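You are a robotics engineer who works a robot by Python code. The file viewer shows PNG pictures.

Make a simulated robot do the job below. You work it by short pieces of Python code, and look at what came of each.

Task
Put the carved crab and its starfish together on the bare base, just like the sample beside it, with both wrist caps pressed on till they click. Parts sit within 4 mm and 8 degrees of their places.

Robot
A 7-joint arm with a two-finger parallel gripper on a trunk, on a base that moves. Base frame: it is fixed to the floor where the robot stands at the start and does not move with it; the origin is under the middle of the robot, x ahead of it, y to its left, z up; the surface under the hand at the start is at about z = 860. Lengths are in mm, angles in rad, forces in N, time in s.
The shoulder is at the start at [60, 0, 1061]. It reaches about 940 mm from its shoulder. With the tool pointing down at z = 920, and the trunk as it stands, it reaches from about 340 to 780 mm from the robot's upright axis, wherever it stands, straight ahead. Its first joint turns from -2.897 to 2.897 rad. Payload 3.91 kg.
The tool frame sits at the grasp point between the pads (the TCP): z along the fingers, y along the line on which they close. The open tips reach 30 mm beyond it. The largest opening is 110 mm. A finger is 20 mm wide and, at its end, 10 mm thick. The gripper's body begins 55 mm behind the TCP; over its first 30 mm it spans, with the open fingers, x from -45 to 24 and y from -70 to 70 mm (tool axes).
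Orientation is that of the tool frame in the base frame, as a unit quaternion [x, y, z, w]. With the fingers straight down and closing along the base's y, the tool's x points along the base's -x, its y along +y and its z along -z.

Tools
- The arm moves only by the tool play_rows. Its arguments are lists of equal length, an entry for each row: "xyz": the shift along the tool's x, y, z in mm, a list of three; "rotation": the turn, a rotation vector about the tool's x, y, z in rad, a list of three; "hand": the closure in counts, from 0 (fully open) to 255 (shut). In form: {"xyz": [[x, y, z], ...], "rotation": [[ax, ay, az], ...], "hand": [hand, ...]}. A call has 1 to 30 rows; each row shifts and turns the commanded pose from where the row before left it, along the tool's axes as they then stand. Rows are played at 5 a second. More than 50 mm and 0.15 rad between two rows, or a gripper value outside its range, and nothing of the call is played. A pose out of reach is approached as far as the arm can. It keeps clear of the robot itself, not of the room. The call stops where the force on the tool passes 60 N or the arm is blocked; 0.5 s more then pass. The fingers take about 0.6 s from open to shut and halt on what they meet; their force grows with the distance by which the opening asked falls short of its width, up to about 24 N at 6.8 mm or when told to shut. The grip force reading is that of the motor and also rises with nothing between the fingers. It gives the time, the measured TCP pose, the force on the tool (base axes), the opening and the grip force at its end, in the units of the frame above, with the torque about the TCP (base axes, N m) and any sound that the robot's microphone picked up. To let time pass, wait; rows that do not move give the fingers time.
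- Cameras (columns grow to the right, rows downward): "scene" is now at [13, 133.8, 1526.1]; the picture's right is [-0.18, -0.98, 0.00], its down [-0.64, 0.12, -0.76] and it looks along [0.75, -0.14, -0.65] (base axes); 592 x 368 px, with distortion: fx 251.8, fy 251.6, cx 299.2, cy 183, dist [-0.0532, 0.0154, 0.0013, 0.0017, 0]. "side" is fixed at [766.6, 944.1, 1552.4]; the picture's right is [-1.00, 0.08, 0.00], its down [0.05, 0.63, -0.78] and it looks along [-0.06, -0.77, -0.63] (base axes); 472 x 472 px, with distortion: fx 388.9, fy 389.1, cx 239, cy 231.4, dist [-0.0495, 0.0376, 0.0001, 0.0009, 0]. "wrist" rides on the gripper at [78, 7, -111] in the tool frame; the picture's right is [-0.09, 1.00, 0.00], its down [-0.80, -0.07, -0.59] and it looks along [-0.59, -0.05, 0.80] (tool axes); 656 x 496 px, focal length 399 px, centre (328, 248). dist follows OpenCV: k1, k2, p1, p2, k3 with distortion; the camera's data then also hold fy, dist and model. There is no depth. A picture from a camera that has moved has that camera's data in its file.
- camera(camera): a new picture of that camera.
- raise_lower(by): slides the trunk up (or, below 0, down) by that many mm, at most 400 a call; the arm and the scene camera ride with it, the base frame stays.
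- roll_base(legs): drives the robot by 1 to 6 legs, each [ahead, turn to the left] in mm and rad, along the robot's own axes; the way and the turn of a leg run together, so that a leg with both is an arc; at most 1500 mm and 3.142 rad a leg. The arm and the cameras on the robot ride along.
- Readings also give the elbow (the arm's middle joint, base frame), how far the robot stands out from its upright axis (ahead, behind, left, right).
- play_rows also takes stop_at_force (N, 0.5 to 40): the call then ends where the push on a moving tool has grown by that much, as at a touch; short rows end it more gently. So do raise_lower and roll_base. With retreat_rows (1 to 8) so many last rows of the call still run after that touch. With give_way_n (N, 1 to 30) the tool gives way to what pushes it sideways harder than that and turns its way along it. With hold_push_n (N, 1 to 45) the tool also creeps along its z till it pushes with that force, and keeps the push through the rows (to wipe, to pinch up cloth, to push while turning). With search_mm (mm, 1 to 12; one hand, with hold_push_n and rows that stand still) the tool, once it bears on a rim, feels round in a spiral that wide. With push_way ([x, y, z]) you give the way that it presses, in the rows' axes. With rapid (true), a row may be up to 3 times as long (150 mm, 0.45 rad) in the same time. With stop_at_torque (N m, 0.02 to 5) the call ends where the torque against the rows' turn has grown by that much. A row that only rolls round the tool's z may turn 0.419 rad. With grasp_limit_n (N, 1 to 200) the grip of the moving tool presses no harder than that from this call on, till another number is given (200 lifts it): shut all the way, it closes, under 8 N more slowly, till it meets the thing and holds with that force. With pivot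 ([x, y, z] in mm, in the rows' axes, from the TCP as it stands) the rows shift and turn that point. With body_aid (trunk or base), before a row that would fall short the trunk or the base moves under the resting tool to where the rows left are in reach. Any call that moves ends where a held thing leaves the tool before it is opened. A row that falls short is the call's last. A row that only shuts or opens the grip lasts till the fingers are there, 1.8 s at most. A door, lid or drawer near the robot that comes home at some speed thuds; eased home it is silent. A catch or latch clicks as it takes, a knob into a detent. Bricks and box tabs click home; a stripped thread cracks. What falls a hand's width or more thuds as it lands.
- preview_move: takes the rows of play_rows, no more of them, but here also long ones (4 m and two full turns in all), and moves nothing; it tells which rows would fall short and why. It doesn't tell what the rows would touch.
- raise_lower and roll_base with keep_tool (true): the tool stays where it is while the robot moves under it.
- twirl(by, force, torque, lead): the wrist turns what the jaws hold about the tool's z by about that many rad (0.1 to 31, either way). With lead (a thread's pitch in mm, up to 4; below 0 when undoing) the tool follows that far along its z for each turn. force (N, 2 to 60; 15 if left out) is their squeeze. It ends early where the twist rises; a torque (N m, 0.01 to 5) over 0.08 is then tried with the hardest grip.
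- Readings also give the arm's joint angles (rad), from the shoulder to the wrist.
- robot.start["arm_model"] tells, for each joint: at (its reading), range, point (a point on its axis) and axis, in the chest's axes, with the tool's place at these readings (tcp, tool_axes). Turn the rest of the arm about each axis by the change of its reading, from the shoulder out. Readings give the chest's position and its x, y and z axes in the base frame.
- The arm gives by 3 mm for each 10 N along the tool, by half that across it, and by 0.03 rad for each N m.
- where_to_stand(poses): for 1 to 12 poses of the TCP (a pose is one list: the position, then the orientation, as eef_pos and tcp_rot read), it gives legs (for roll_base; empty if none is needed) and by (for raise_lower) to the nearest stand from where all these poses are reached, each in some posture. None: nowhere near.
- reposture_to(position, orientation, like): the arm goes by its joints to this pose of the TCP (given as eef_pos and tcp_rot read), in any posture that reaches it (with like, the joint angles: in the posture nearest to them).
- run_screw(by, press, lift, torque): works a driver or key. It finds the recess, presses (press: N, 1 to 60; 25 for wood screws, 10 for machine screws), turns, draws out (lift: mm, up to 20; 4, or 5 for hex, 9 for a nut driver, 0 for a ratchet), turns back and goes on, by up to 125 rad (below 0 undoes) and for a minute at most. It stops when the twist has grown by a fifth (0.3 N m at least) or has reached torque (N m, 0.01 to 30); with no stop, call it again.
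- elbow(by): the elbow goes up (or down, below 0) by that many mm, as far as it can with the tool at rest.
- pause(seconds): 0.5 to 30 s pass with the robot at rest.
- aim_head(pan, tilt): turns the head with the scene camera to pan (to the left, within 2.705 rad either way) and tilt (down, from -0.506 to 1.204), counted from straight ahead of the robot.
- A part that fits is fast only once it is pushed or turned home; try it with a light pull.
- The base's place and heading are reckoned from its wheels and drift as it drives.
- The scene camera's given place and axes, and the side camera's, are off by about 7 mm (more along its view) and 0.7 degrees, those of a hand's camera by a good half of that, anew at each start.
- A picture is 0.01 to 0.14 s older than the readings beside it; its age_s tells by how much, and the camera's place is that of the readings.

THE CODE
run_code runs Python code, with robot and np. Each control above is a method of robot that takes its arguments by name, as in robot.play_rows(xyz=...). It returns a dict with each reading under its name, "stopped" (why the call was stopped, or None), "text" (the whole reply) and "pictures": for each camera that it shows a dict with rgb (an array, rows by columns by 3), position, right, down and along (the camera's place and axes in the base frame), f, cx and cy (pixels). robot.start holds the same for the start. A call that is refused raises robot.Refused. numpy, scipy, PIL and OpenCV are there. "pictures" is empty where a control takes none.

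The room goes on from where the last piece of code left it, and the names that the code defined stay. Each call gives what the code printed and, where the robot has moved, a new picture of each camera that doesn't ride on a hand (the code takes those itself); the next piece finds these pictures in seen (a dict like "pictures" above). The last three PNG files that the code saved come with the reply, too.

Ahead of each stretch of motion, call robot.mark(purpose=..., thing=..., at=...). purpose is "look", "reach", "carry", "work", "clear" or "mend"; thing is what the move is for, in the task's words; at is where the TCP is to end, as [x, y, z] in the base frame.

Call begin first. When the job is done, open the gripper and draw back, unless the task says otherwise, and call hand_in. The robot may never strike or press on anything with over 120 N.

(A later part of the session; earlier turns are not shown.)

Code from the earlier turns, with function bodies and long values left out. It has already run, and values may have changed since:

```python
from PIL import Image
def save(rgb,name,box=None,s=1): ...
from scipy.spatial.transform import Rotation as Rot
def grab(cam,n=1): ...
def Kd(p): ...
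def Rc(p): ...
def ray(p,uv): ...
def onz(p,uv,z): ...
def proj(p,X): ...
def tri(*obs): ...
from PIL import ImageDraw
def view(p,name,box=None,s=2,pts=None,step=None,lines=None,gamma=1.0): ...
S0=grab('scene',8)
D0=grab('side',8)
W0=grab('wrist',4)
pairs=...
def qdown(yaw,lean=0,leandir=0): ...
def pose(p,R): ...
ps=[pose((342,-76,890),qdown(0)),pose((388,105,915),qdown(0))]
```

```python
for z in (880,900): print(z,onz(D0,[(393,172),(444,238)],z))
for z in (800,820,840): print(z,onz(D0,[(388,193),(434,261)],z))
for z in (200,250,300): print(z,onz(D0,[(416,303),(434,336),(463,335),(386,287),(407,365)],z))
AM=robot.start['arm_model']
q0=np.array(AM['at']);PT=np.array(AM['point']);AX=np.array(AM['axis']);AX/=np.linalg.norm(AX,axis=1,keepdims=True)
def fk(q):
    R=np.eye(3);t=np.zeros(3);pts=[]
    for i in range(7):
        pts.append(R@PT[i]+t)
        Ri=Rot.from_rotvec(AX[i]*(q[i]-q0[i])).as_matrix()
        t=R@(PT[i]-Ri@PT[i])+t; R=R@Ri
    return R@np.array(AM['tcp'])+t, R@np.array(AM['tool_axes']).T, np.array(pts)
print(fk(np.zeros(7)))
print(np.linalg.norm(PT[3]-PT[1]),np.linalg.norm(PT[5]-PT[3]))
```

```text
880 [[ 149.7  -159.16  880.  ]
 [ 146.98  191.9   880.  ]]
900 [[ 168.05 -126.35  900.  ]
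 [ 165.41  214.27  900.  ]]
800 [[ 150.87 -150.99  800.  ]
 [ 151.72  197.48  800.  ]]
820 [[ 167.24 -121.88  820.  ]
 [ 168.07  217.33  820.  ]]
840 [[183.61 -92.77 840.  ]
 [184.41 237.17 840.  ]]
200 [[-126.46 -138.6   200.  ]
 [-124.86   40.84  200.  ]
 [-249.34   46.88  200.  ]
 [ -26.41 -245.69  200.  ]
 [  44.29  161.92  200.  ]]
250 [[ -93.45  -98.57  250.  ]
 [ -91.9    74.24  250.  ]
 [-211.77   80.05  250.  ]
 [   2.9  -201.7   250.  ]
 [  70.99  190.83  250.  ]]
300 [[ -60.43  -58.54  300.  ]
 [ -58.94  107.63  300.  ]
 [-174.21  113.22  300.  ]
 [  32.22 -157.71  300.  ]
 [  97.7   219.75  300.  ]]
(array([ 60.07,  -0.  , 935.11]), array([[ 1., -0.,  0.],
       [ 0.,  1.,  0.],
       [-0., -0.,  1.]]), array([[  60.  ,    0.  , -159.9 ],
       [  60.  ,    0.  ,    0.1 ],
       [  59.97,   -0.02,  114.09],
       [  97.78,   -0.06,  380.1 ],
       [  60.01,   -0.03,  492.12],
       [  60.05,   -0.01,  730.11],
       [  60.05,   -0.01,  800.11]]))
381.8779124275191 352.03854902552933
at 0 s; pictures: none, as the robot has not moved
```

```python
st=onz(S0,[(351.3,278),(351.8,270.5),(359.5,277.5),(355.5,285.5),(345,284),(343,274)],868)
print(st, np.degrees(np.arctan2(st[1:,1]-st[0,1],st[1:,0]-st[0,0]))%72, np.linalg.norm(st[1:]-st[0],axis=1))
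sp=onz(W0,[(260.8,304.2),(244.5,294.5),(249.5,303.5),(256,295.5),(245.3,310.5)],890); print(sp)
print('eyes',onz(W0,[(318.5,245.5),(316.7,264.5)],962))
print(tri((W0,(318.5,245.5)),(D0,(271.3,148))),tri((W0,(316.7,264.5)),(D0,(264.7,147.7))))
print('caps',tri((W0,(283,179.5)),(D0,(290,144.5))),tri((W0,(281,308)),(D0,(247,142.5))))
print('table leg',onz(S0,[(158,362),(150,335)],0))

# ---------- motion helpers
from scipy.spatial.transform import Slerp
class St: pass
G=St(); G.log=[]
G.p=np.array(robot.start['eef_pos'],float); G.R=Rot.from_quat(robot.start['tcp_rot']); G.h=0; G.last=robot.start
def cnt(mm): return int(round(np.clip(255*(1-mm/110.),0,255)))
def rows_from(poses,p0,R0):
    xyz=[];rot=[];hand=[]
    p,R=p0,R0
    for (pn,Rn,h) in poses:
        xyz.append([float(v) for v in R.inv().apply(np.array(pn)-p)]); rot.append([float(v) for v in (R.inv()*Rn).as_rotvec()]); hand.append(int(round(h)))
        p,R=np.array(pn,float),Rn
    return xyz,rot,hand
def plan(wps,v=42,w=0.13,blend=40,acc=3):
    # wps: list of (pos,Rot,hand counts); smooth rows through them with rounded corners
    W=[(G.p,G.R,G.h)]+[(np.array(a,float),b,c) for a,b,c in wps]
    L=[max(np.linalg.norm(W[i+1][0]-W[i][0]),(W[i][1].inv()*W[i+1][1]).magnitude()*v/w,1e-3) for i in range(len(W)-1)]
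    S=np.r_[0,np.cumsum(L)]
    def seg(i,s):
        t=(s-S[i])/L[i]; a,b=W[i],W[i+1]
        return a[0]+(b[0]-a[0])*t, a[1]*Rot.from_rotvec((a[1].inv()*b[1]).as_rotvec()*t), a[2]+(b[2]-a[2])*t
    def at(s):
        i=min(np.searchsorted(S,s,side='right')-1,len(L)-1)
        for k in (i,i+1):
            if 0<k<len(L):
                b=min(blend,L[k-1]/2,L[k]/2)
                if abs(s-S[k])<b:
                    t=(s-S[k]+b)/(2*b)
                    A=seg(k-1,S[k]-b+b*t);B=seg(k,S[k]+b*t)
                    return A[0]+(B[0]-A[0])*t, A[1]*Rot.from_rotvec((A[1].inv()*B[1]).as_rotvec()*t), A[2]+(B[2]-A[2])*t
        return seg(i,s)
    n=1
    while True:
        sp=np.array([min(1,(k+1)/acc,(n-k)/acc) for k in range(n)])
        if sp.sum()*v>=S[-1]: break
        n+=1
    ss=np.cumsum(sp)/sp.sum()*S[-1]
    return [at(s) for s in ss[:-1]]+[W[-1]]
def meas(r): return np.array(r['eef_pos'],float),Rot.from_quat(r['tcp_rot'])
def report(r):
    p,R=meas(r)
    print('t',r.get('clock'),'pos',p,'err',p-G.p,'rot err',np.round((R*G.R.inv()).as_rotvec(),4).tolist(),'F',r['ft_force'],'T',r['ft_torque'],'open',r['opening'],'gf',r['gripper_force'],'stopped',r['stopped'])
    print('   q',r['joint angles'],'chest',r['chest position'])
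    known=('clock','eef_pos','tcp_rot','ft_force','ft_torque','opening','gripper_force','joint angles','elbow','trunk travel','robot x','stands out','chest','head pan')
    for l in r['text'].split('\n'):
        if not l.startswith(known): print('   >',l)
def play(poses,**kw):
    r=None
    for i in range(0,len(poses),30):
        ch=poses[i:i+30]
        xyz,rot,hand=rows_from(ch,G.p,G.R)
        r=robot.play_rows(xyz=xyz,rotation=rot,hand=hand,**kw)
        G.p,G.R,G.h=np.array(ch[-1][0],float),ch[-1][1],hand[-1]; G.last=r
        report(r)
        if r['stopped'] or 'hold_push_n' in kw or 'give_way_n' in kw:
            G.p,G.R=meas(r)
            if r['stopped']: break
    return r
def go(wps,v=42,w=0.13,blend=40,acc=3,**kw): return play(plan(wps,v,w,blend,acc),**kw)
def preview(wps,**k):
    ps=plan(wps,**k)
    if len(ps)>30: ps=[ps[int(round(i))] for i in np.linspace(0,len(ps)-1,30)]
    xyz,rot,hand=rows_from(ps,G.p,G.R)
    r=robot.preview_move(xyz=xyz,rotation=rot,hand=hand); print(len(ps),r['text']); return r
VIEWS={}
def shot(name,n=3):
    p=grab('wrist',n); p['tp'],p['tR']=meas(G.last); p['open']=G.last['opening']; p['pos0']=p['position'].copy(); p['R0']=Rc(p); VIEWS[name]=p
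    if hasattr(G,'cal'): recal(p)
    return p
W0['tp'],W0['tR']=meas(robot.start); W0['open']=109.9; W0['pos0']=W0['position'].copy(); W0['R0']=Rc(W0); VIEWS['w0']=W0
print(W0['tR'].inv().apply(W0['position']-W0['tp']), W0['tR'].inv().as_matrix()@Rc(W0))
```

```text
[[340.17 -73.92 868.  ]
 [362.12 -82.98 868.  ]
 [337.34 -97.11 868.  ]
 [316.83 -77.96 868.  ]
 [326.34 -50.99 868.  ]
 [356.24 -54.75 868.  ]] [49.57 47.04 45.82 49.12 50.04] [23.74 23.36 23.69 26.78 25.01]
[[ 696.93 -297.78  890.  ]
 [ 679.06 -314.42  890.  ]
 [ 694.53 -311.48  890.  ]
 [ 681.91 -300.83  890.  ]
 [ 706.08 -319.23  890.  ]]
eyes [[ 561.47 -210.44  962.  ]
 [ 582.67 -214.28  962.  ]]
(array([ 564.64, -211.07,  958.64]), [array([-0.3,  0.7]), array([0.1, 0.1])]) (array([ 586.11, -214.95,  958.62]), [array([-0.2,  0.6]), array([0.1, 0.1])])
caps (array([ 497.93, -232.65,  958.04]), [array([-0.3,  0.9]), array([0.2, 0.1])]) (array([ 640.35, -257.3 ,  958.12]), [array([-0.5,  1.2]), array([0.2, 0.3])])
table leg [[493.28 793.74   0.  ]
 [635.52 867.59   0.  ]]
[  79.6    7.2 -112. ] [[-0.09 -0.8  -0.59]
 [ 1.   -0.07 -0.05]
 [ 0.   -0.59  0.8 ]]
at 0 s; pictures: none, as the robot has not moved
```

```python
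D2R=np.pi/180
robot.mark(purpose='reach',thing='starfish',at=[341,-75,892])
wp=[((345,-78,1000),qdown(-5.7*D2R),cnt(72))]
preview(wp+[((341,-75,892),qdown(-5.7*D2R),cnt(72))])
go(wp)
p=shot('w1'); view(p,'a.png',None,2)
```

```text
10 every row is in reach
t 1.9 pos [ 344.4  -77.4 1001.5] err [-0.6  0.6  1.5] rot err [-0.0001, -0.002, -0.0025] F [0.0, 0.6, 0.4] T [0.0, -0.01, 0.0] open 71.9 gf 0.1 stopped None
   q [-0.115, -0.016, -0.38, 2.426, -0.007, 0.728, -0.159] chest [-0.8, 0.4, 1061.7]
   > joints allow a turn about the tool's z of: [3.142, -2.793]
at 2 s; pictures: scene, side, a.png
```

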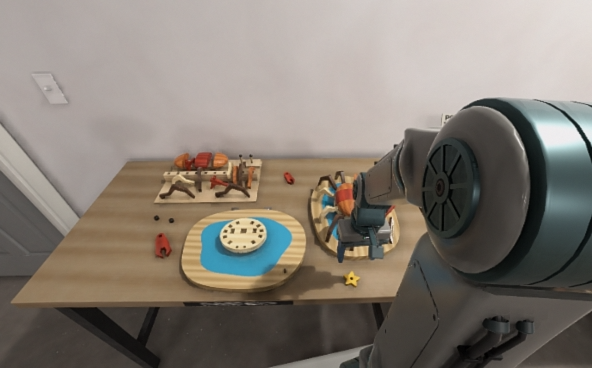

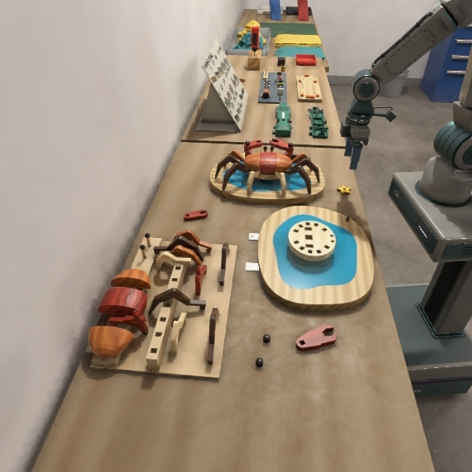

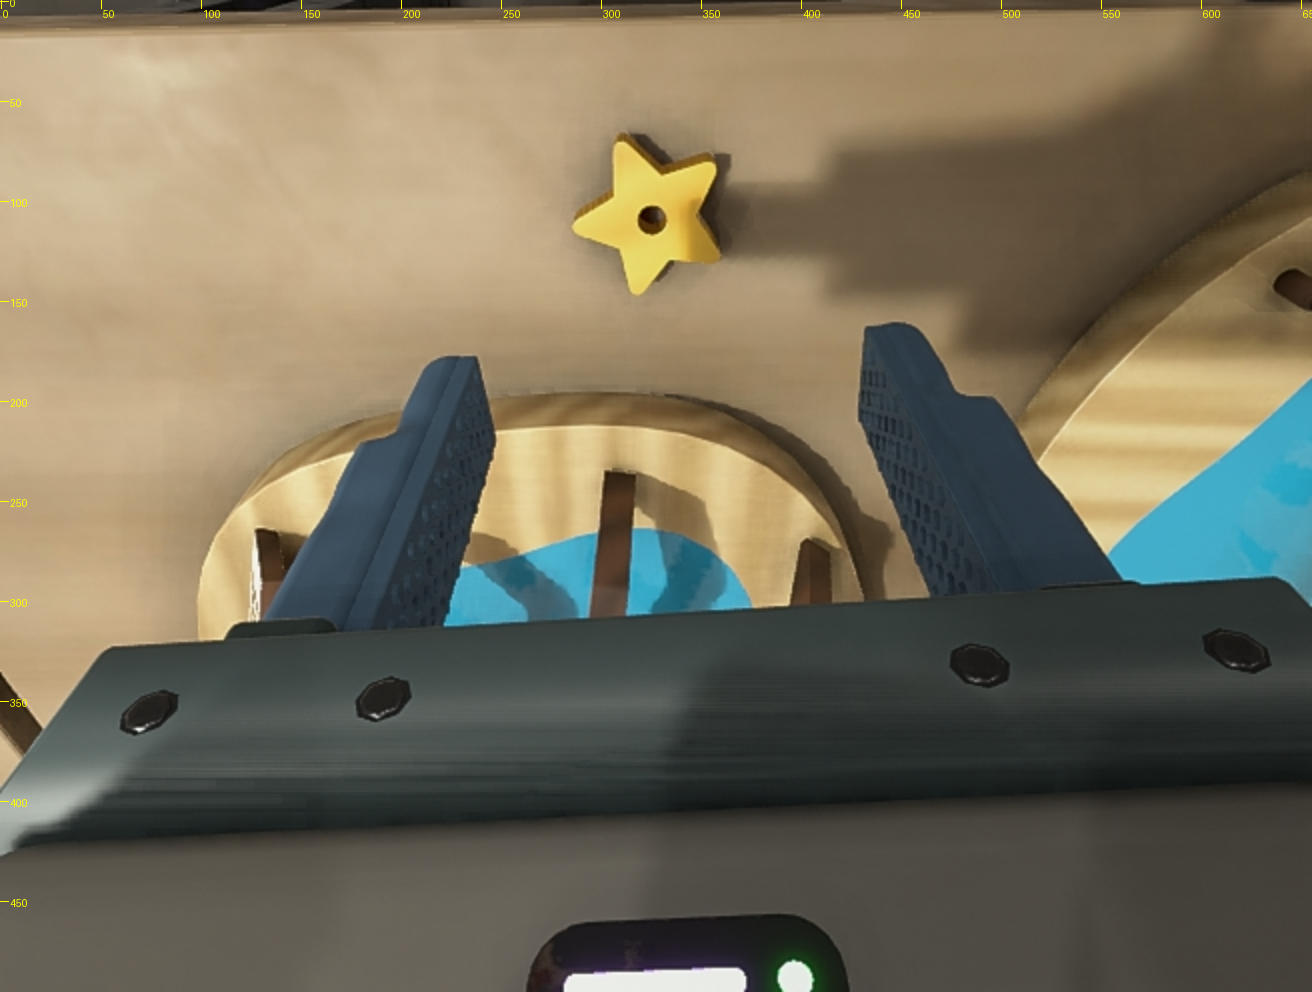

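```python
def mosaic(items,name,cols=2,s=6,gamma=1.0,step=None):
    ims=[view(it[0],'/tmp/t.png',it[1],s,pts=(it[2] if len(it)>2 else None),lines=(it[3] if len(it)>3 else None),gamma=gamma,step=step) for it in items]
    w=max(i.width for i in ims);h=max(i.height for i in ims)
    M=Image.new('RGB',(w*cols,h*(-(-len(ims)//cols))))
    for k,i in enumerate(ims): M.paste(i,((k%cols)*w,(k//cols)*h))
    M.save(name)
W1=VIEWS['w1']
mosaic([(W0,(140,160,220,240)),(W0,(460,145,540,225)),(W1,(190,160,270,240)),(W1,(410,145,490,225))],'a.png',2,8,0.7)
view(W1,'b.png',(275,55,375,155),8)
```

```text
at 2 s; pictures: t.png, a.png, b.png
```

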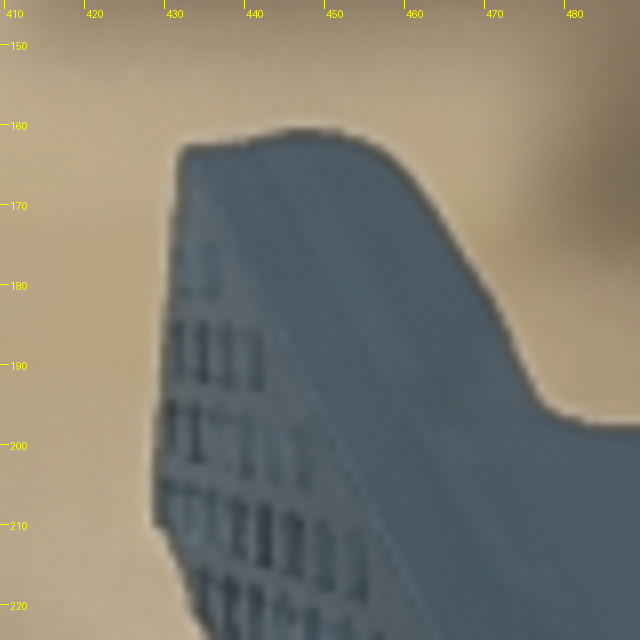

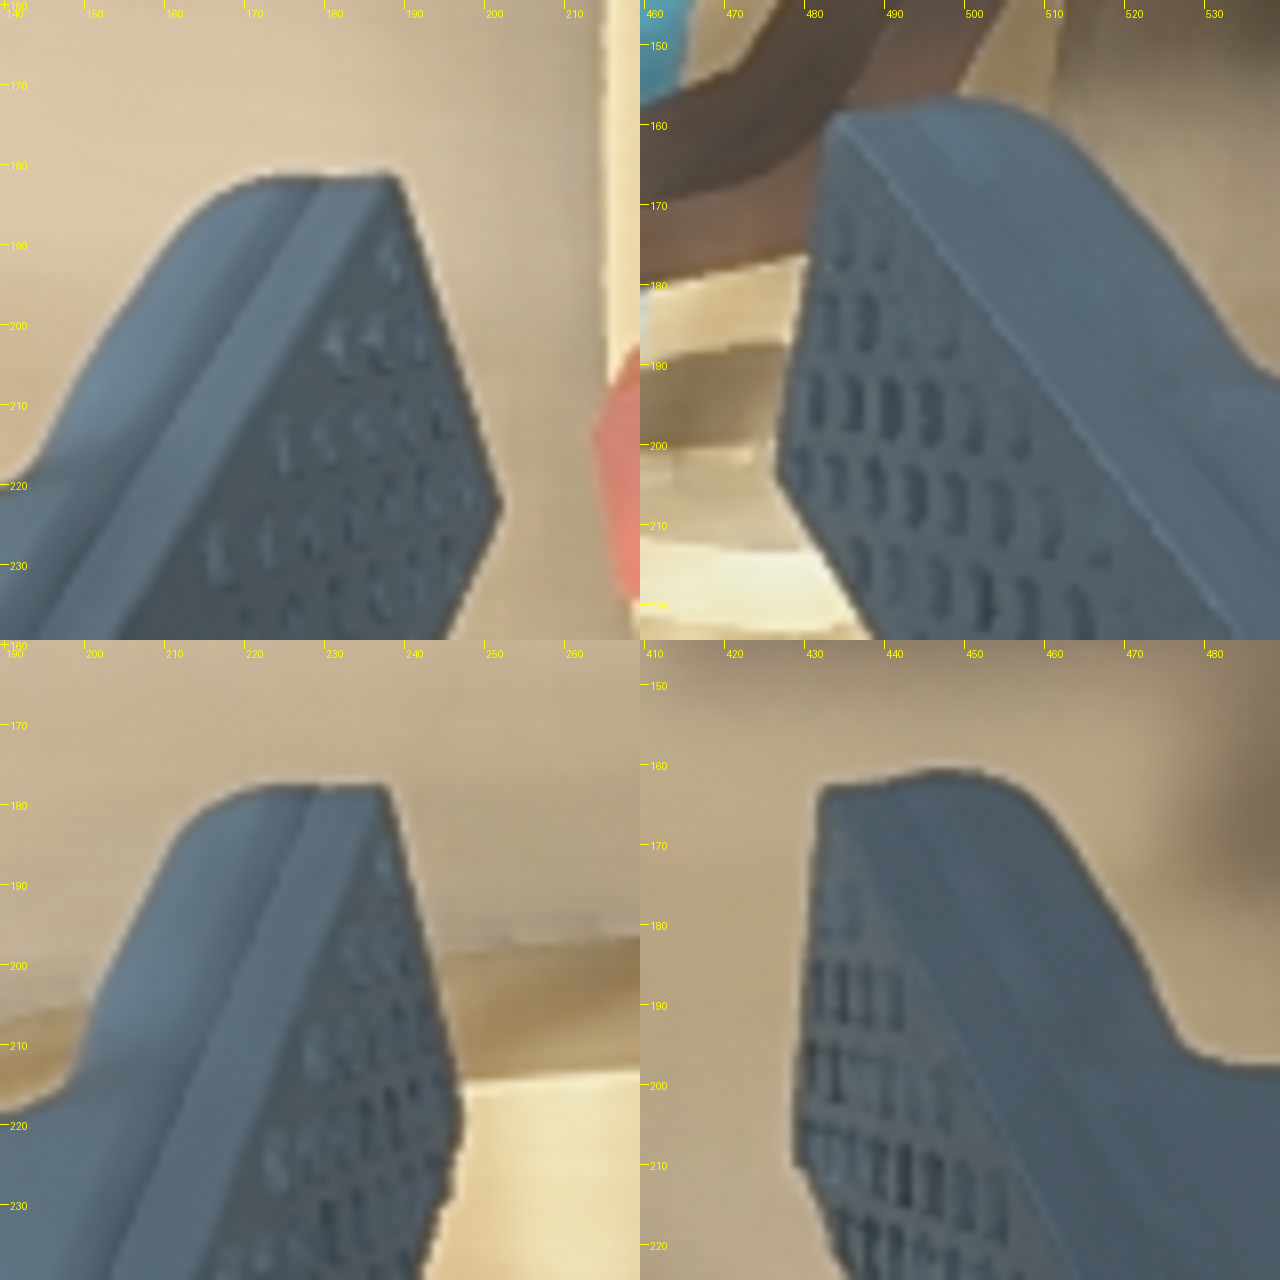

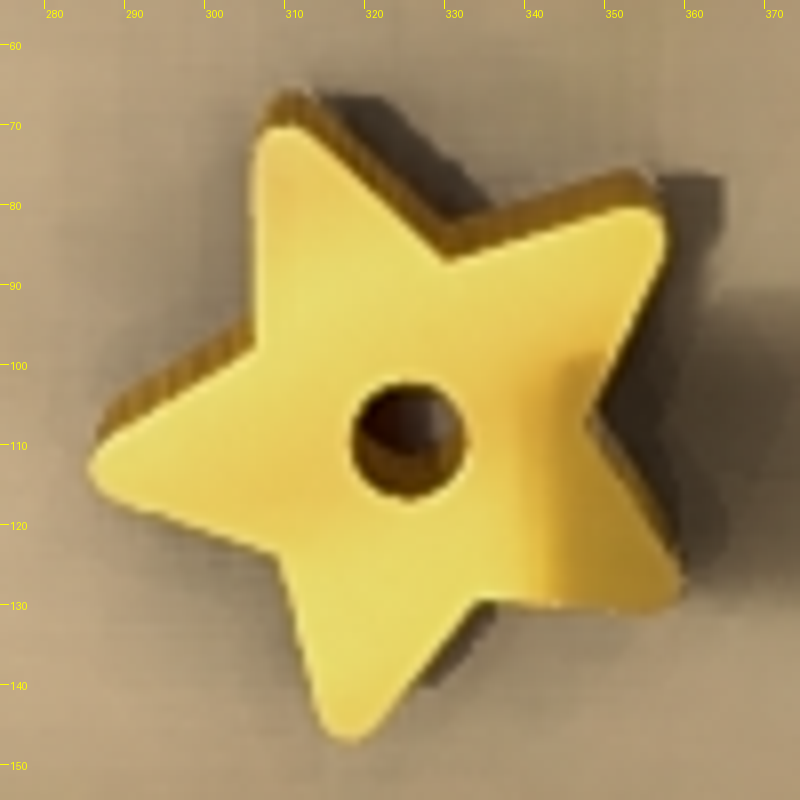

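```python
from scipy.optimize import least_squares
import inspect
def view(p,name,box=None,s=2,pts=None,step=None,lines=None,gamma=1.0):
    rgb=p['rgb']
    if gamma!=1: rgb=(255*(rgb/255.)**gamma).astype(np.uint8)
    im=Image.fromarray(rgb); box=box or (0,0,im.width,im.height)
    box=tuple(int(b) for b in box)
    im=im.crop(box); im=im.resize((int(im.width*s),int(im.height*s)),Image.BICUBIC)
    d=ImageDraw.Draw(im)
    f=lambda u,v:((u-box[0]+.5)*s,(v-box[1]+.5)*s)
    step=step or (10 if s>=5 else 20 if s>=2.5 else 50)
    for u in range(-(-box[0]//step)*step,box[2],step):
        x=f(u,0)[0]; d.line([(x,0),(x,8)],fill=(255,255,0)); d.text((x+2,8),str(u),fill=(255,255,0))
    for v in range(-(-box[1]//step)*step,box[3],step):
        y=f(0,v)[1]; d.line([(0,y),(8,y)],fill=(255,255,0)); d.text((10,y-4),str(v),fill=(255,255,0))
    if pts is not None:
        for u,v in pts:
            x,y=f(u,v); d.line([(x-4,y),(x+4,y)],fill=(0,255,0)); d.line([(x,y-4),(x,y+4)],fill=(0,255,0))
    if lines is not None:
        for L in lines:
            d.line([f(*q) for q in L],fill=(0,255,255))
    if name and not name.startswith('/tmp'): im.save(name)
    return im
for p in (W0,W1): print(p['tR'].inv().apply(p['pos0']-p['tp']), (p['tR'].inv()*Rot.from_matrix(p['R0'])).as_rotvec().round(4).tolist())
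CT0=W1['tR'].inv().apply(W1['pos0']-W1['tp']); CR0=W1['tR'].inv()*Rot.from_matrix(W1['R0'])
FO=[(109.9,-1,1,(189.3,181.3)),(109.9,-1,-1,(202.5,222.5)),(109.9,1,1,(483.3,158.3)),(109.9,1,-1,(476.3,204.3)),
    (71.9,-1,1,(238,177.5)),(71.9,-1,-1,(247.5,219.5)),(71.9,1,1,(432,162.3)),(71.9,1,-1,(428.4,209))]
def pin(Xc,f=398.6): return np.stack([328+f*Xc[...,0]/Xc[...,2],248+f*Xc[...,1]/Xc[...,2]],-1)
def res(x):
    t=CT0+x[:3];R=CR0*Rot.from_rotvec(x[3:6]); o=[]
    for op,sy,sx,uv in FO:
        X=np.array([sx*(10+x[6]),sy*(op/2+x[7]),30]); o+=list((pin(R.inv().apply(X-t))-uv)/0.4)
    return np.r_[o,x[:3]/3,x[3:6]/0.006,x[6]/1,x[7]/1]
s=least_squares(res,np.zeros(8)); print(s.x.round(4).tolist(),res(s.x)*0.4, res(np.zeros(8))*.4)
G.cal=(CT0+s.x[:3],CR0*Rot.from_rotvec(s.x[3:6]))
def recal(p):
    t,R=G.cal; p['position']=p['tp']+p['tR'].apply(t); M=(p['tR']*R).as_matrix(); p['right'],p['down'],p['along']=M[:,0],M[:,1],M[:,2]
for p in VIEWS.values(): recal(p)
su=[(325.5,109.4),(309.3,70.3),(357,81.8),(359.5,129.5),(317.7,147),(285.4,113),(330.7,86.8),(347.6,107),(334.4,129.4),(309.3,124),(306.6,98)]
for z in (866,868,870):
    st=onz(W1,su,z); print(z,st[0],np.degrees(np.arctan2(st[1:,1]-st[0,1],st[1:,0]-st[0,0]))%72, np.linalg.norm(st[1:]-st[0],axis=1))
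print(onz(W1,[(318.3,109.5),(332.8,109.5)],868))
print(tri((W0,(425.5,35.5)),(W1,(302,234.5))),tri((W0,(439,38.5)),(W1,(317,235))))
```

```text
[  79.6    7.2 -112. ] [-0.4803, -0.5278, 1.5969]
[  78.91    7.09 -111.46] [-0.4833, -0.5284, 1.5943]
[-2.8995, -2.797, 2.4023, 0.0007, -0.0022, -0.005, -0.2212, 1.0001] [-0.11 -0.54  0.33  0.6   0.19  0.57 -0.04  0.1  -0.48 -0.33  0.34  0.52 -0.17  0.41 -0.02 -1.32 -0.39 -0.37  0.32  0.05 -0.15 -0.34 -0.09  0.4 ] [ -2.19   3.44  -1.47   4.26 -14.35   4.3  -13.38   3.4   -3.63   3.53  -2.46   4.06 -13.28   4.25 -12.06   2.09   0.     0.     0.     0.     0.     0.
   0.     0.  ]
866 [344.31 -82.41 866.  ] [47.9  48.29 49.04 49.34 48.55 12.09 13.6  13.4  13.08 12.53] [24.06 24.39 24.6  24.51 24.61 13.52 13.46 13.56 13.52 13.12]
868 [343.7  -82.27 868.  ] [47.9  48.29 49.04 49.34 48.55 12.09 13.6  13.4  13.08 12.53] [23.86 24.19 24.39 24.31 24.41 13.41 13.35 13.45 13.41 13.01]
870 [343.08 -82.14 870.  ] [47.9  48.29 49.04 49.34 48.55 12.09 13.6  13.4  13.08 12.53] [23.66 23.99 24.19 24.1  24.21 13.3  13.24 13.34 13.3  12.91]
[[342.96 -86.55 868.  ]
 [344.56 -77.96 868.  ]]
(array([ 420.25, -114.02,  882.66]), [array([0.7, 0.6]), array([-0.9, -0.5])]) (array([ 422.97, -103.47,  882.67]), [array([0.2, 0.1]), array([-0.2, -0.1])])
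at 2 s; pictures: none, as the robot has not moved
```

```python
print(robot.start['tcp_rot'],G.last['tcp_rot'])
Rs=qdown(-5.4*D2R)
go([((343.6,-84.8,925),Rs,cnt(64)),((343.6,-84.8,893),Rs,cnt(64))],v=30)
p=shot('w2'); view(p,'a.png',(160,90,500,330),3.5)
print(p['tR'].inv().apply(p['pos0']-p['tp']), (p['tR'].inv()*Rot.from_matrix(p['R0'])).as_rotvec().round(4).tolist())
```

```text
[0.0, 1.0, 0.0, 0.0] [0.051, 0.999, 0.0, 0.001]
t 3.6 pos [344.1 -84.7 892.4] err [ 0.5  0.1 -0.6] rot err [-0.0002, -0.004, -0.0038] F [-0.7, -0.4, 0.7] T [0.0, 0.01, 0.0] open 64.0 gf 0.1 stopped None
   q [0.016, 0.298, -0.298, 2.515, 0.26, 0.349, -0.449] chest [-0.9, 0.6, 1061.7]
   > joints allow a turn about the tool's z of: [4.363, -4.014]
[  77.53    6.22 -112.71] [-0.4811, -0.5256, 1.5982]
at 4 s; pictures: scene, side, a.png
```

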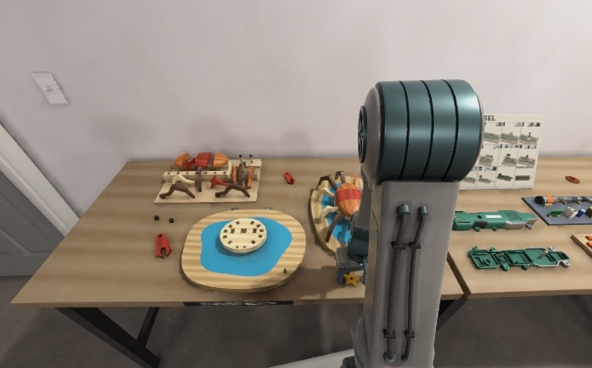

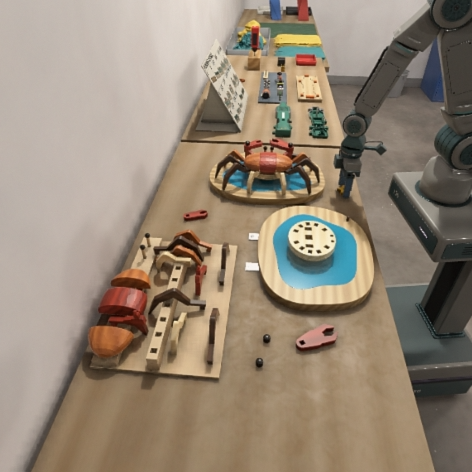

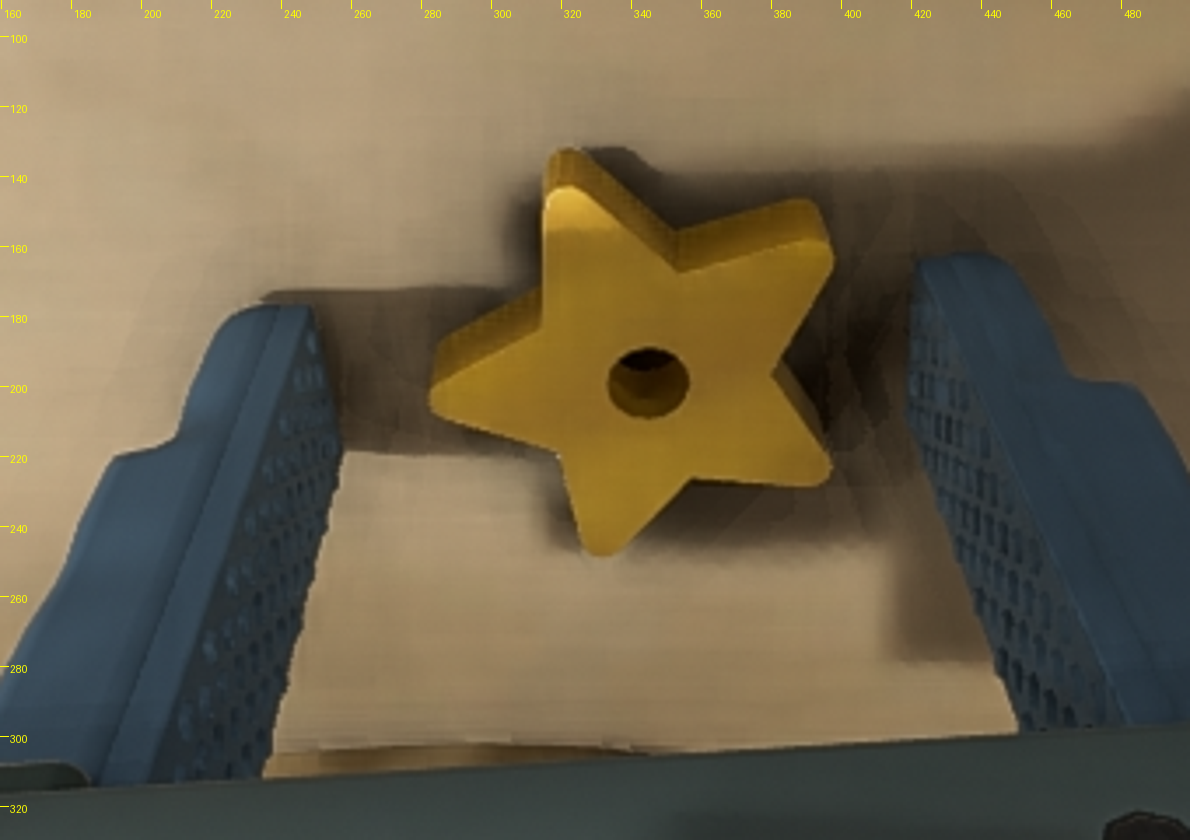

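```python
W2=VIEWS['w2']
su2=[(344.8,198.8),(354,167.3),(380,196.5),(357.2,226),(319.5,219),(314.3,183.3)]
for a,b in zip([su[0]]+su[6:],su2): print(tri((W1,a),(W2,b)))
print(tri((W1,(330.5,82.3)),(W2,(353,155.3))))
r=play([(G.p,G.R,255)],grasp_limit_n=15)
p=shot('w3'); view(p,'a.png',(160,90,500,330),3.5)
```

```text
(array([342.78, -81.49, 870.87]), [array([ 0.9, -0.2]), array([-1.5,  0.3])])
(array([330.46, -76.19, 871.53]), [array([ 0.8, -0.3]), array([-1.3,  0.4])])
(array([343.14, -68.42, 872.7 ]), [array([ 0.8, -0.3]), array([-1.3,  0.5])])
(array([355.71, -78.51, 870.83]), [array([ 0.8, -0.2]), array([-1.2,  0.3])])
(array([349.6 , -92.64, 871.18]), [array([ 1.2, -0.1]), array([-1.9,  0.2])])
(array([334.32, -91.26, 870.93]), [array([ 0.7, -0.1]), array([-1.2,  0.1])])
(array([330.54, -76.21, 861.21]), [array([ 1. , -0.4]), array([-1.6,  0.5])])
t 4.8 pos [344.1 -84.7 892.1] err [ 0.5  0.1 -0.9] rot err [0.0018, -0.0041, -0.0038] F [0.0, -0.4, 0.2] T [0.01, 0.0, 0.0] open 39.4 gf 13.0 stopped None
   q [0.017, 0.298, -0.298, 2.515, 0.26, 0.347, -0.45] chest [-0.8, 0.5, 1061.7]
   > mean force: [0.12, -0.09, 0.09]
   > joints allow a turn about the tool's z of: [4.363, -4.014]
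at 5 s; pictures: scene, side, a.png
```

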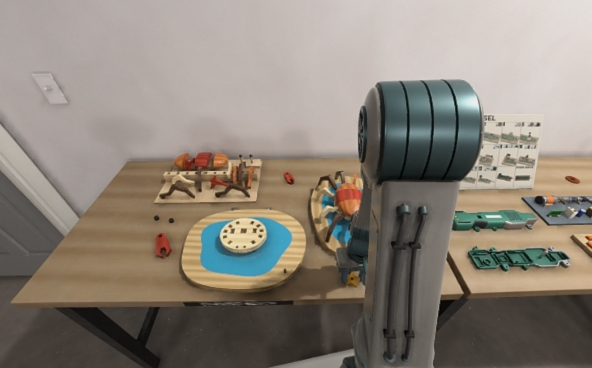

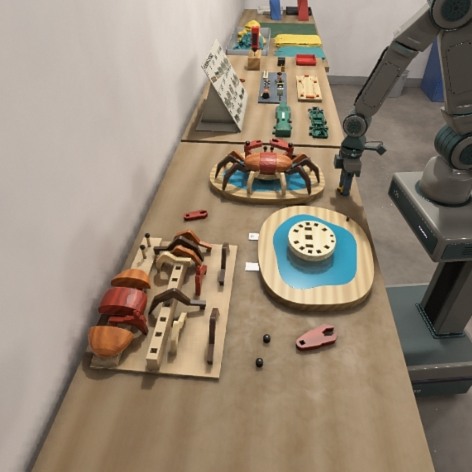

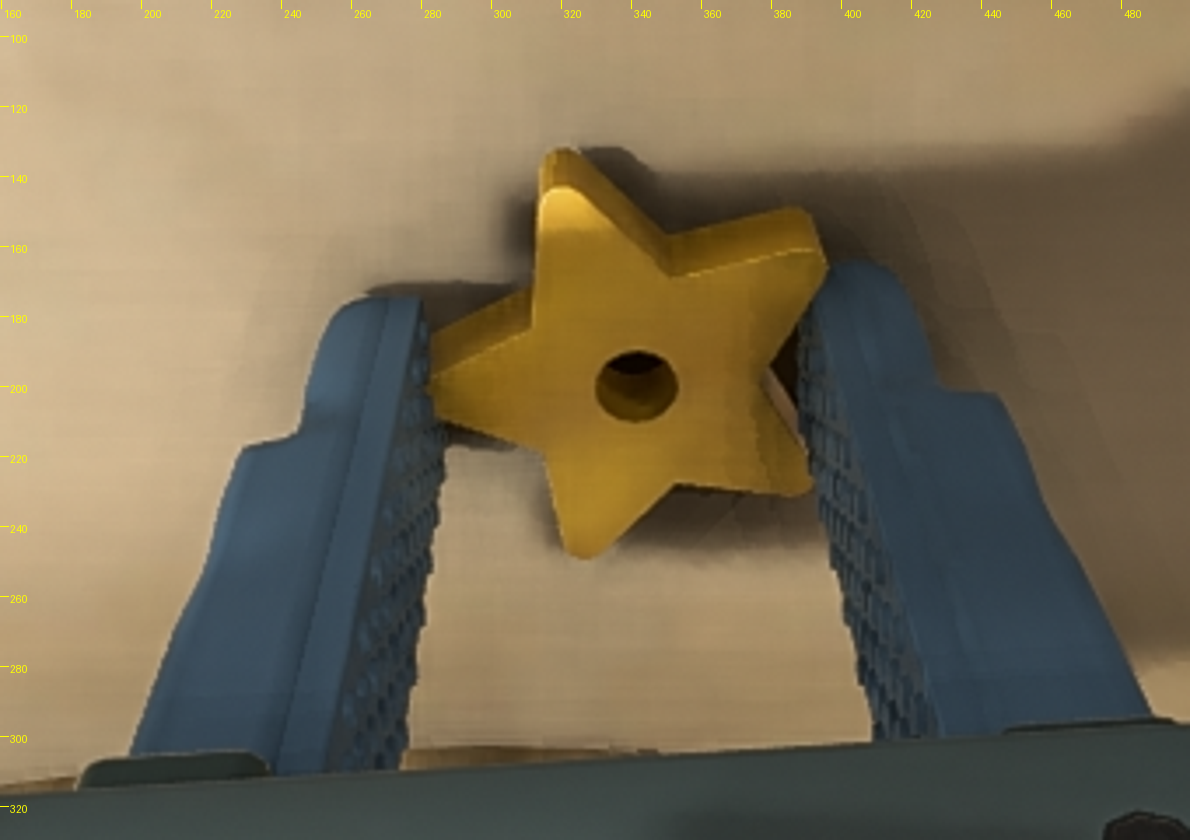

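```python
W3=VIEWS['w3']
def toolray(uv):
    t,R=G.cal; uv=np.array(uv,float).reshape(-1,2)
    v=R.apply(np.c_[(uv[:,0]-328)/398.6,(uv[:,1]-248)/398.6,np.ones(len(uv))]); return t,v
def ontool(uv,z,ax=2):
    t,v=toolray(uv); o=t+v*((z-t[ax])/v[:,ax])[:,None]; return o[0] if np.ndim(uv)==1 else o
def toolproj(X):
    t,R=G.cal; return pin(R.inv().apply(np.array(X,float)-t))
st=onz(W3,[(341.3,199.7),(351.5,168.7),(377.5,197.5),(353.5,227.7),(315,219),(311.5,183.5)],870.5)
print(st[0],np.degrees(np.arctan2(st[1:,1]-st[0,1],st[1:,0]-st[0,0]))%72, ontool((341.3,199.7),22))
robot.mark(purpose='carry',thing='starfish',at=[388,97,915])
Rs2=qdown(9*D2R)
go([((344,-80,950),Rs,255),((395,96,990),Rs2,255)],blend=50)
p=shot('w4'); view(p,'a.png',None,2)
print(p['tR'].inv().apply(p['pos0']-p['tp']), (p['tR'].inv()*Rot.from_matrix(p['R0'])).as_rotvec().round(4).tolist())
```

```text
[342.92 -82.22 870.5 ] [10.64 11.69 11.44 12.18 12.09] [ 1.27  2.3  22.  ]
t 7.0 pos [394.9  95.4 991.6] err [-0.1 -0.6  1.6] rot err [0.0022, -0.0018, 0.0031] F [-0.9, 0.2, 0.3] T [-0.02, 0.0, 0.0] open 39.6 gf 12.5 stopped None
   q [-0.417, 0.133, -0.15, 2.285, 0.033, 0.724, 0.086] chest [-0.8, 0.4, 1061.7]
   > joints allow a turn about the tool's z of: [2.967, -3.142]
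[  78.6     8.18 -111.25] [-0.4814, -0.527, 1.601]
at 7 s; pictures: scene, side, a.png
```

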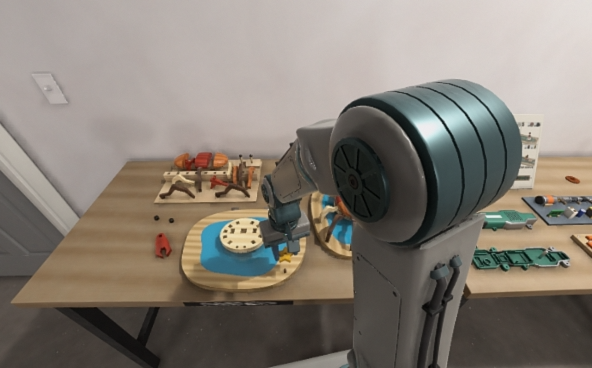

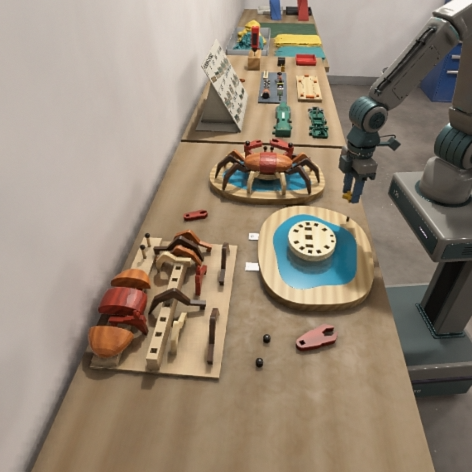

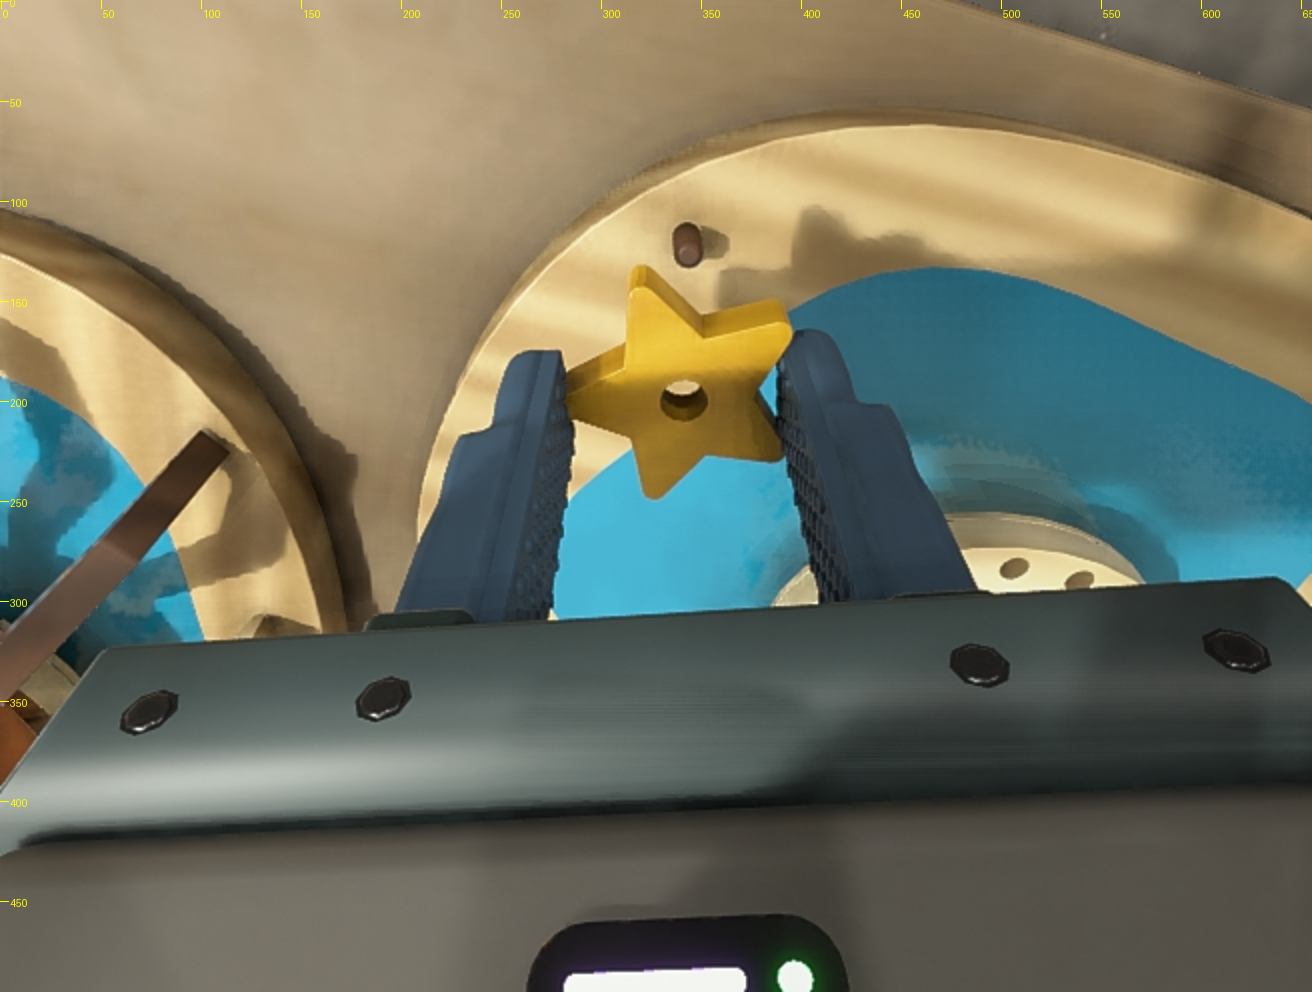

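```python
W4=VIEWS['w4']
mosaic([(W4,(320,100,370,150)),(W1,(606,118,656,168)),(W4,(316,175,366,225)),(W4,(495,260,545,310))],'a.png',2,12)
```

```text
at 7 s; pictures: a.png
```

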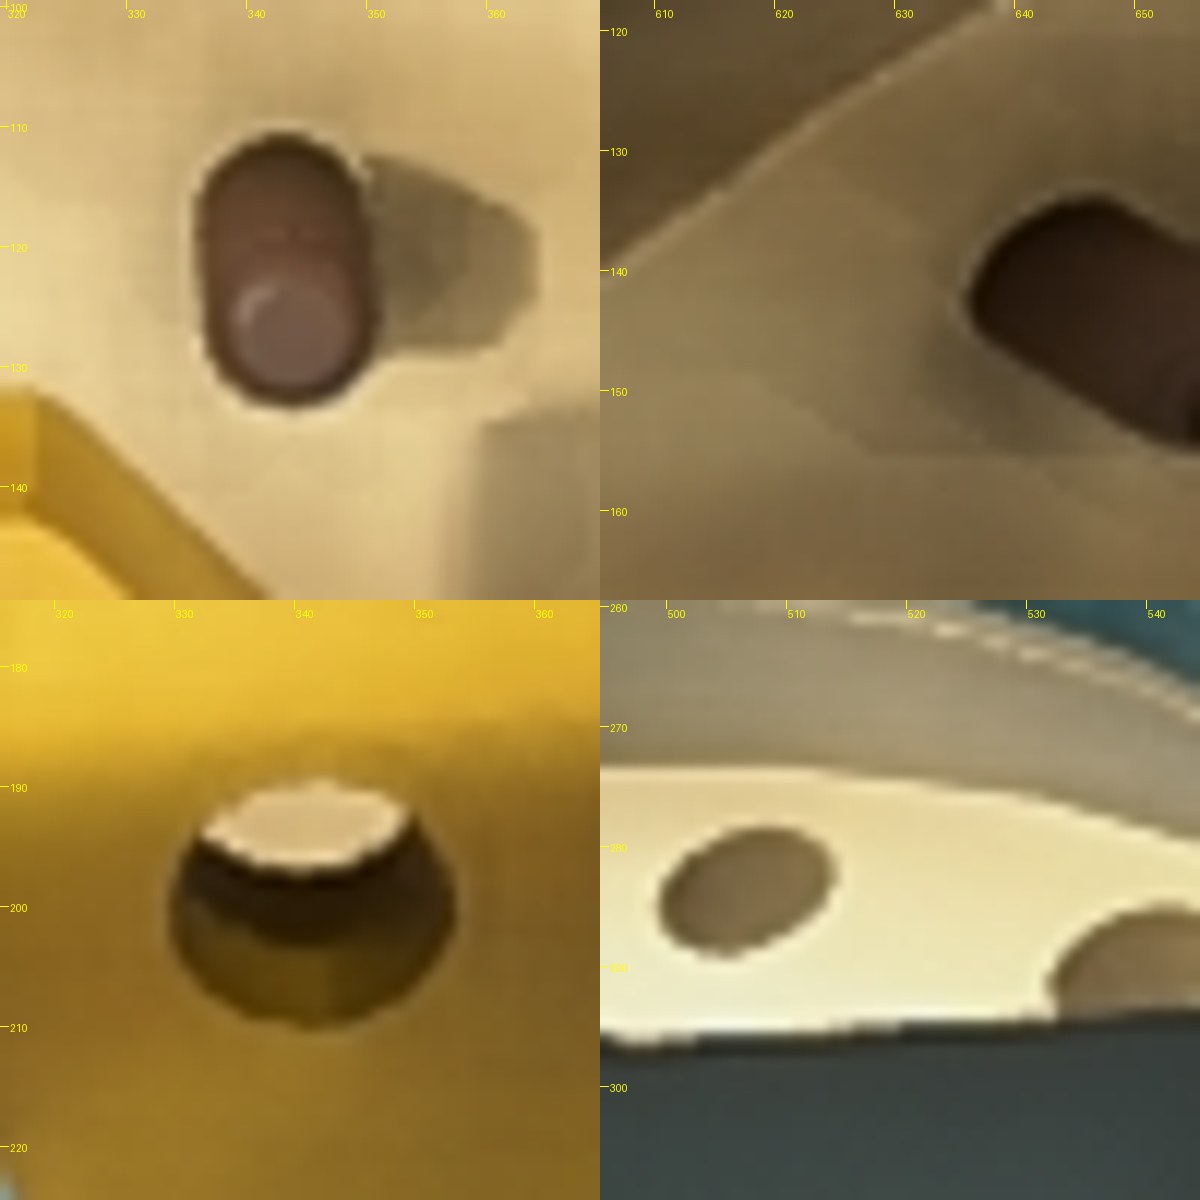

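```python
print(tri((W4,(342.9,117.6)),(W1,(644.8,141.3))))
for z in (880,882,884): print(onz(W4,(342.9,117.6),z))
for z in (894,897,900): print(onz(W4,(343.8,127.3),z))
print(onz(W4,[(335.7,117.6),(350.1,117.6)],882))
for z in (918,920,922): print(onz(W4,[(506.7,283.7)],z))
for k,p in VIEWS.items():
    print(k,p['tp'],p['pos0']-(Rot.from_matrix(p['R0'])*CR0.inv()).apply([78.4,7.1,-111.4]))
```

```text
(array([391.24, 100.1 , 883.76]), [array([-0.1,  0.3]), array([ 0.1, -0.3])])
[392.3  100.38 880.  ]
[391.63 100.26 882.  ]
[390.97 100.14 884.  ]
[392.71 100.53 894.  ]
[391.63 100.33 897.  ]
[390.56 100.14 900.  ]
[[391.94  96.31 882.  ]
 [391.32 104.2  882.  ]]
[[473.08 207.85 918.  ]]
[[471.39 206.53 920.  ]]
[[469.7  205.21 922.  ]]
w0 [ 435.8 -190.5 1133.4] [ 434.31 -190.66 1133.81]
w1 [ 344.4  -77.4 1001.5] [ 343.89  -77.36 1001.56]
w2 [344.1 -84.7 892.4] [344.47 -85.68 893.43]
w3 [344.1 -84.7 892.1] [344.42 -85.68 893.07]
w4 [394.9  95.4 991.6] [394.26  96.11 991.25]
at 7 s; pictures: none, as the robot has not moved
```

```python
tgt=np.array([391.3,100.4,0])-Rs2.apply([1.27,2.3,0])
print(tgt)
go([((tgt[0],tgt[1],932),Rs2,255)],v=30)
p=shot('w5'); view(p,'a.png',(260,120,420,270),6,pts=[proj(p,(391.3,100.4,897.5))])
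r=go([((tgt[0],tgt[1],914),Rs2,255)],v=4,acc=1,stop_at_force=4)
p=shot('w6'); view(p,'b.png',(260,120,420,270),6)
```

```text
[392.91  98.33   0.  ]
t 8.4 pos [392.   98.4 931.6] err [-0.91  0.07 -0.4 ] rot err [0.0022, -0.0018, 0.0011] F [0.2, 0.4, -0.5] T [-0.01, 0.0, 0.01] open 39.6 gf 12.7 stopped None
   q [-0.405, 0.262, -0.129, 2.344, 0.07, 0.538, 0.061] chest [-0.8, 0.5, 1061.7]
   > joints allow a turn about the tool's z of: [4.014, -4.189]
t 10.2 pos [391.6  97.6 916. ] err [-1.31 -0.73  2.  ] rot err [0.0022, -0.0018, 0.0011] F [0.0, -0.4, 0.1] T [-0.01, 0.01, 0.0] open 39.6 gf 13.4 stopped stopped in row 5: the force on the tool changed by as much as was asked; the commanded pose now lies on the row's line, as far along as the tool got
   q [-0.396, 0.304, -0.122, 2.353, 0.082, 0.489, 0.051] chest [-0.8, 0.5, 1061.7]
   > joints allow a turn about the tool's z of: [4.014, -4.189]
   > stopped in row 5: the force on the tool changed by as much as was asked; the commanded pose now lies on the row's line, as far along as the tool got
at 10 s; pictures: scene, side, a.png, b.png
```

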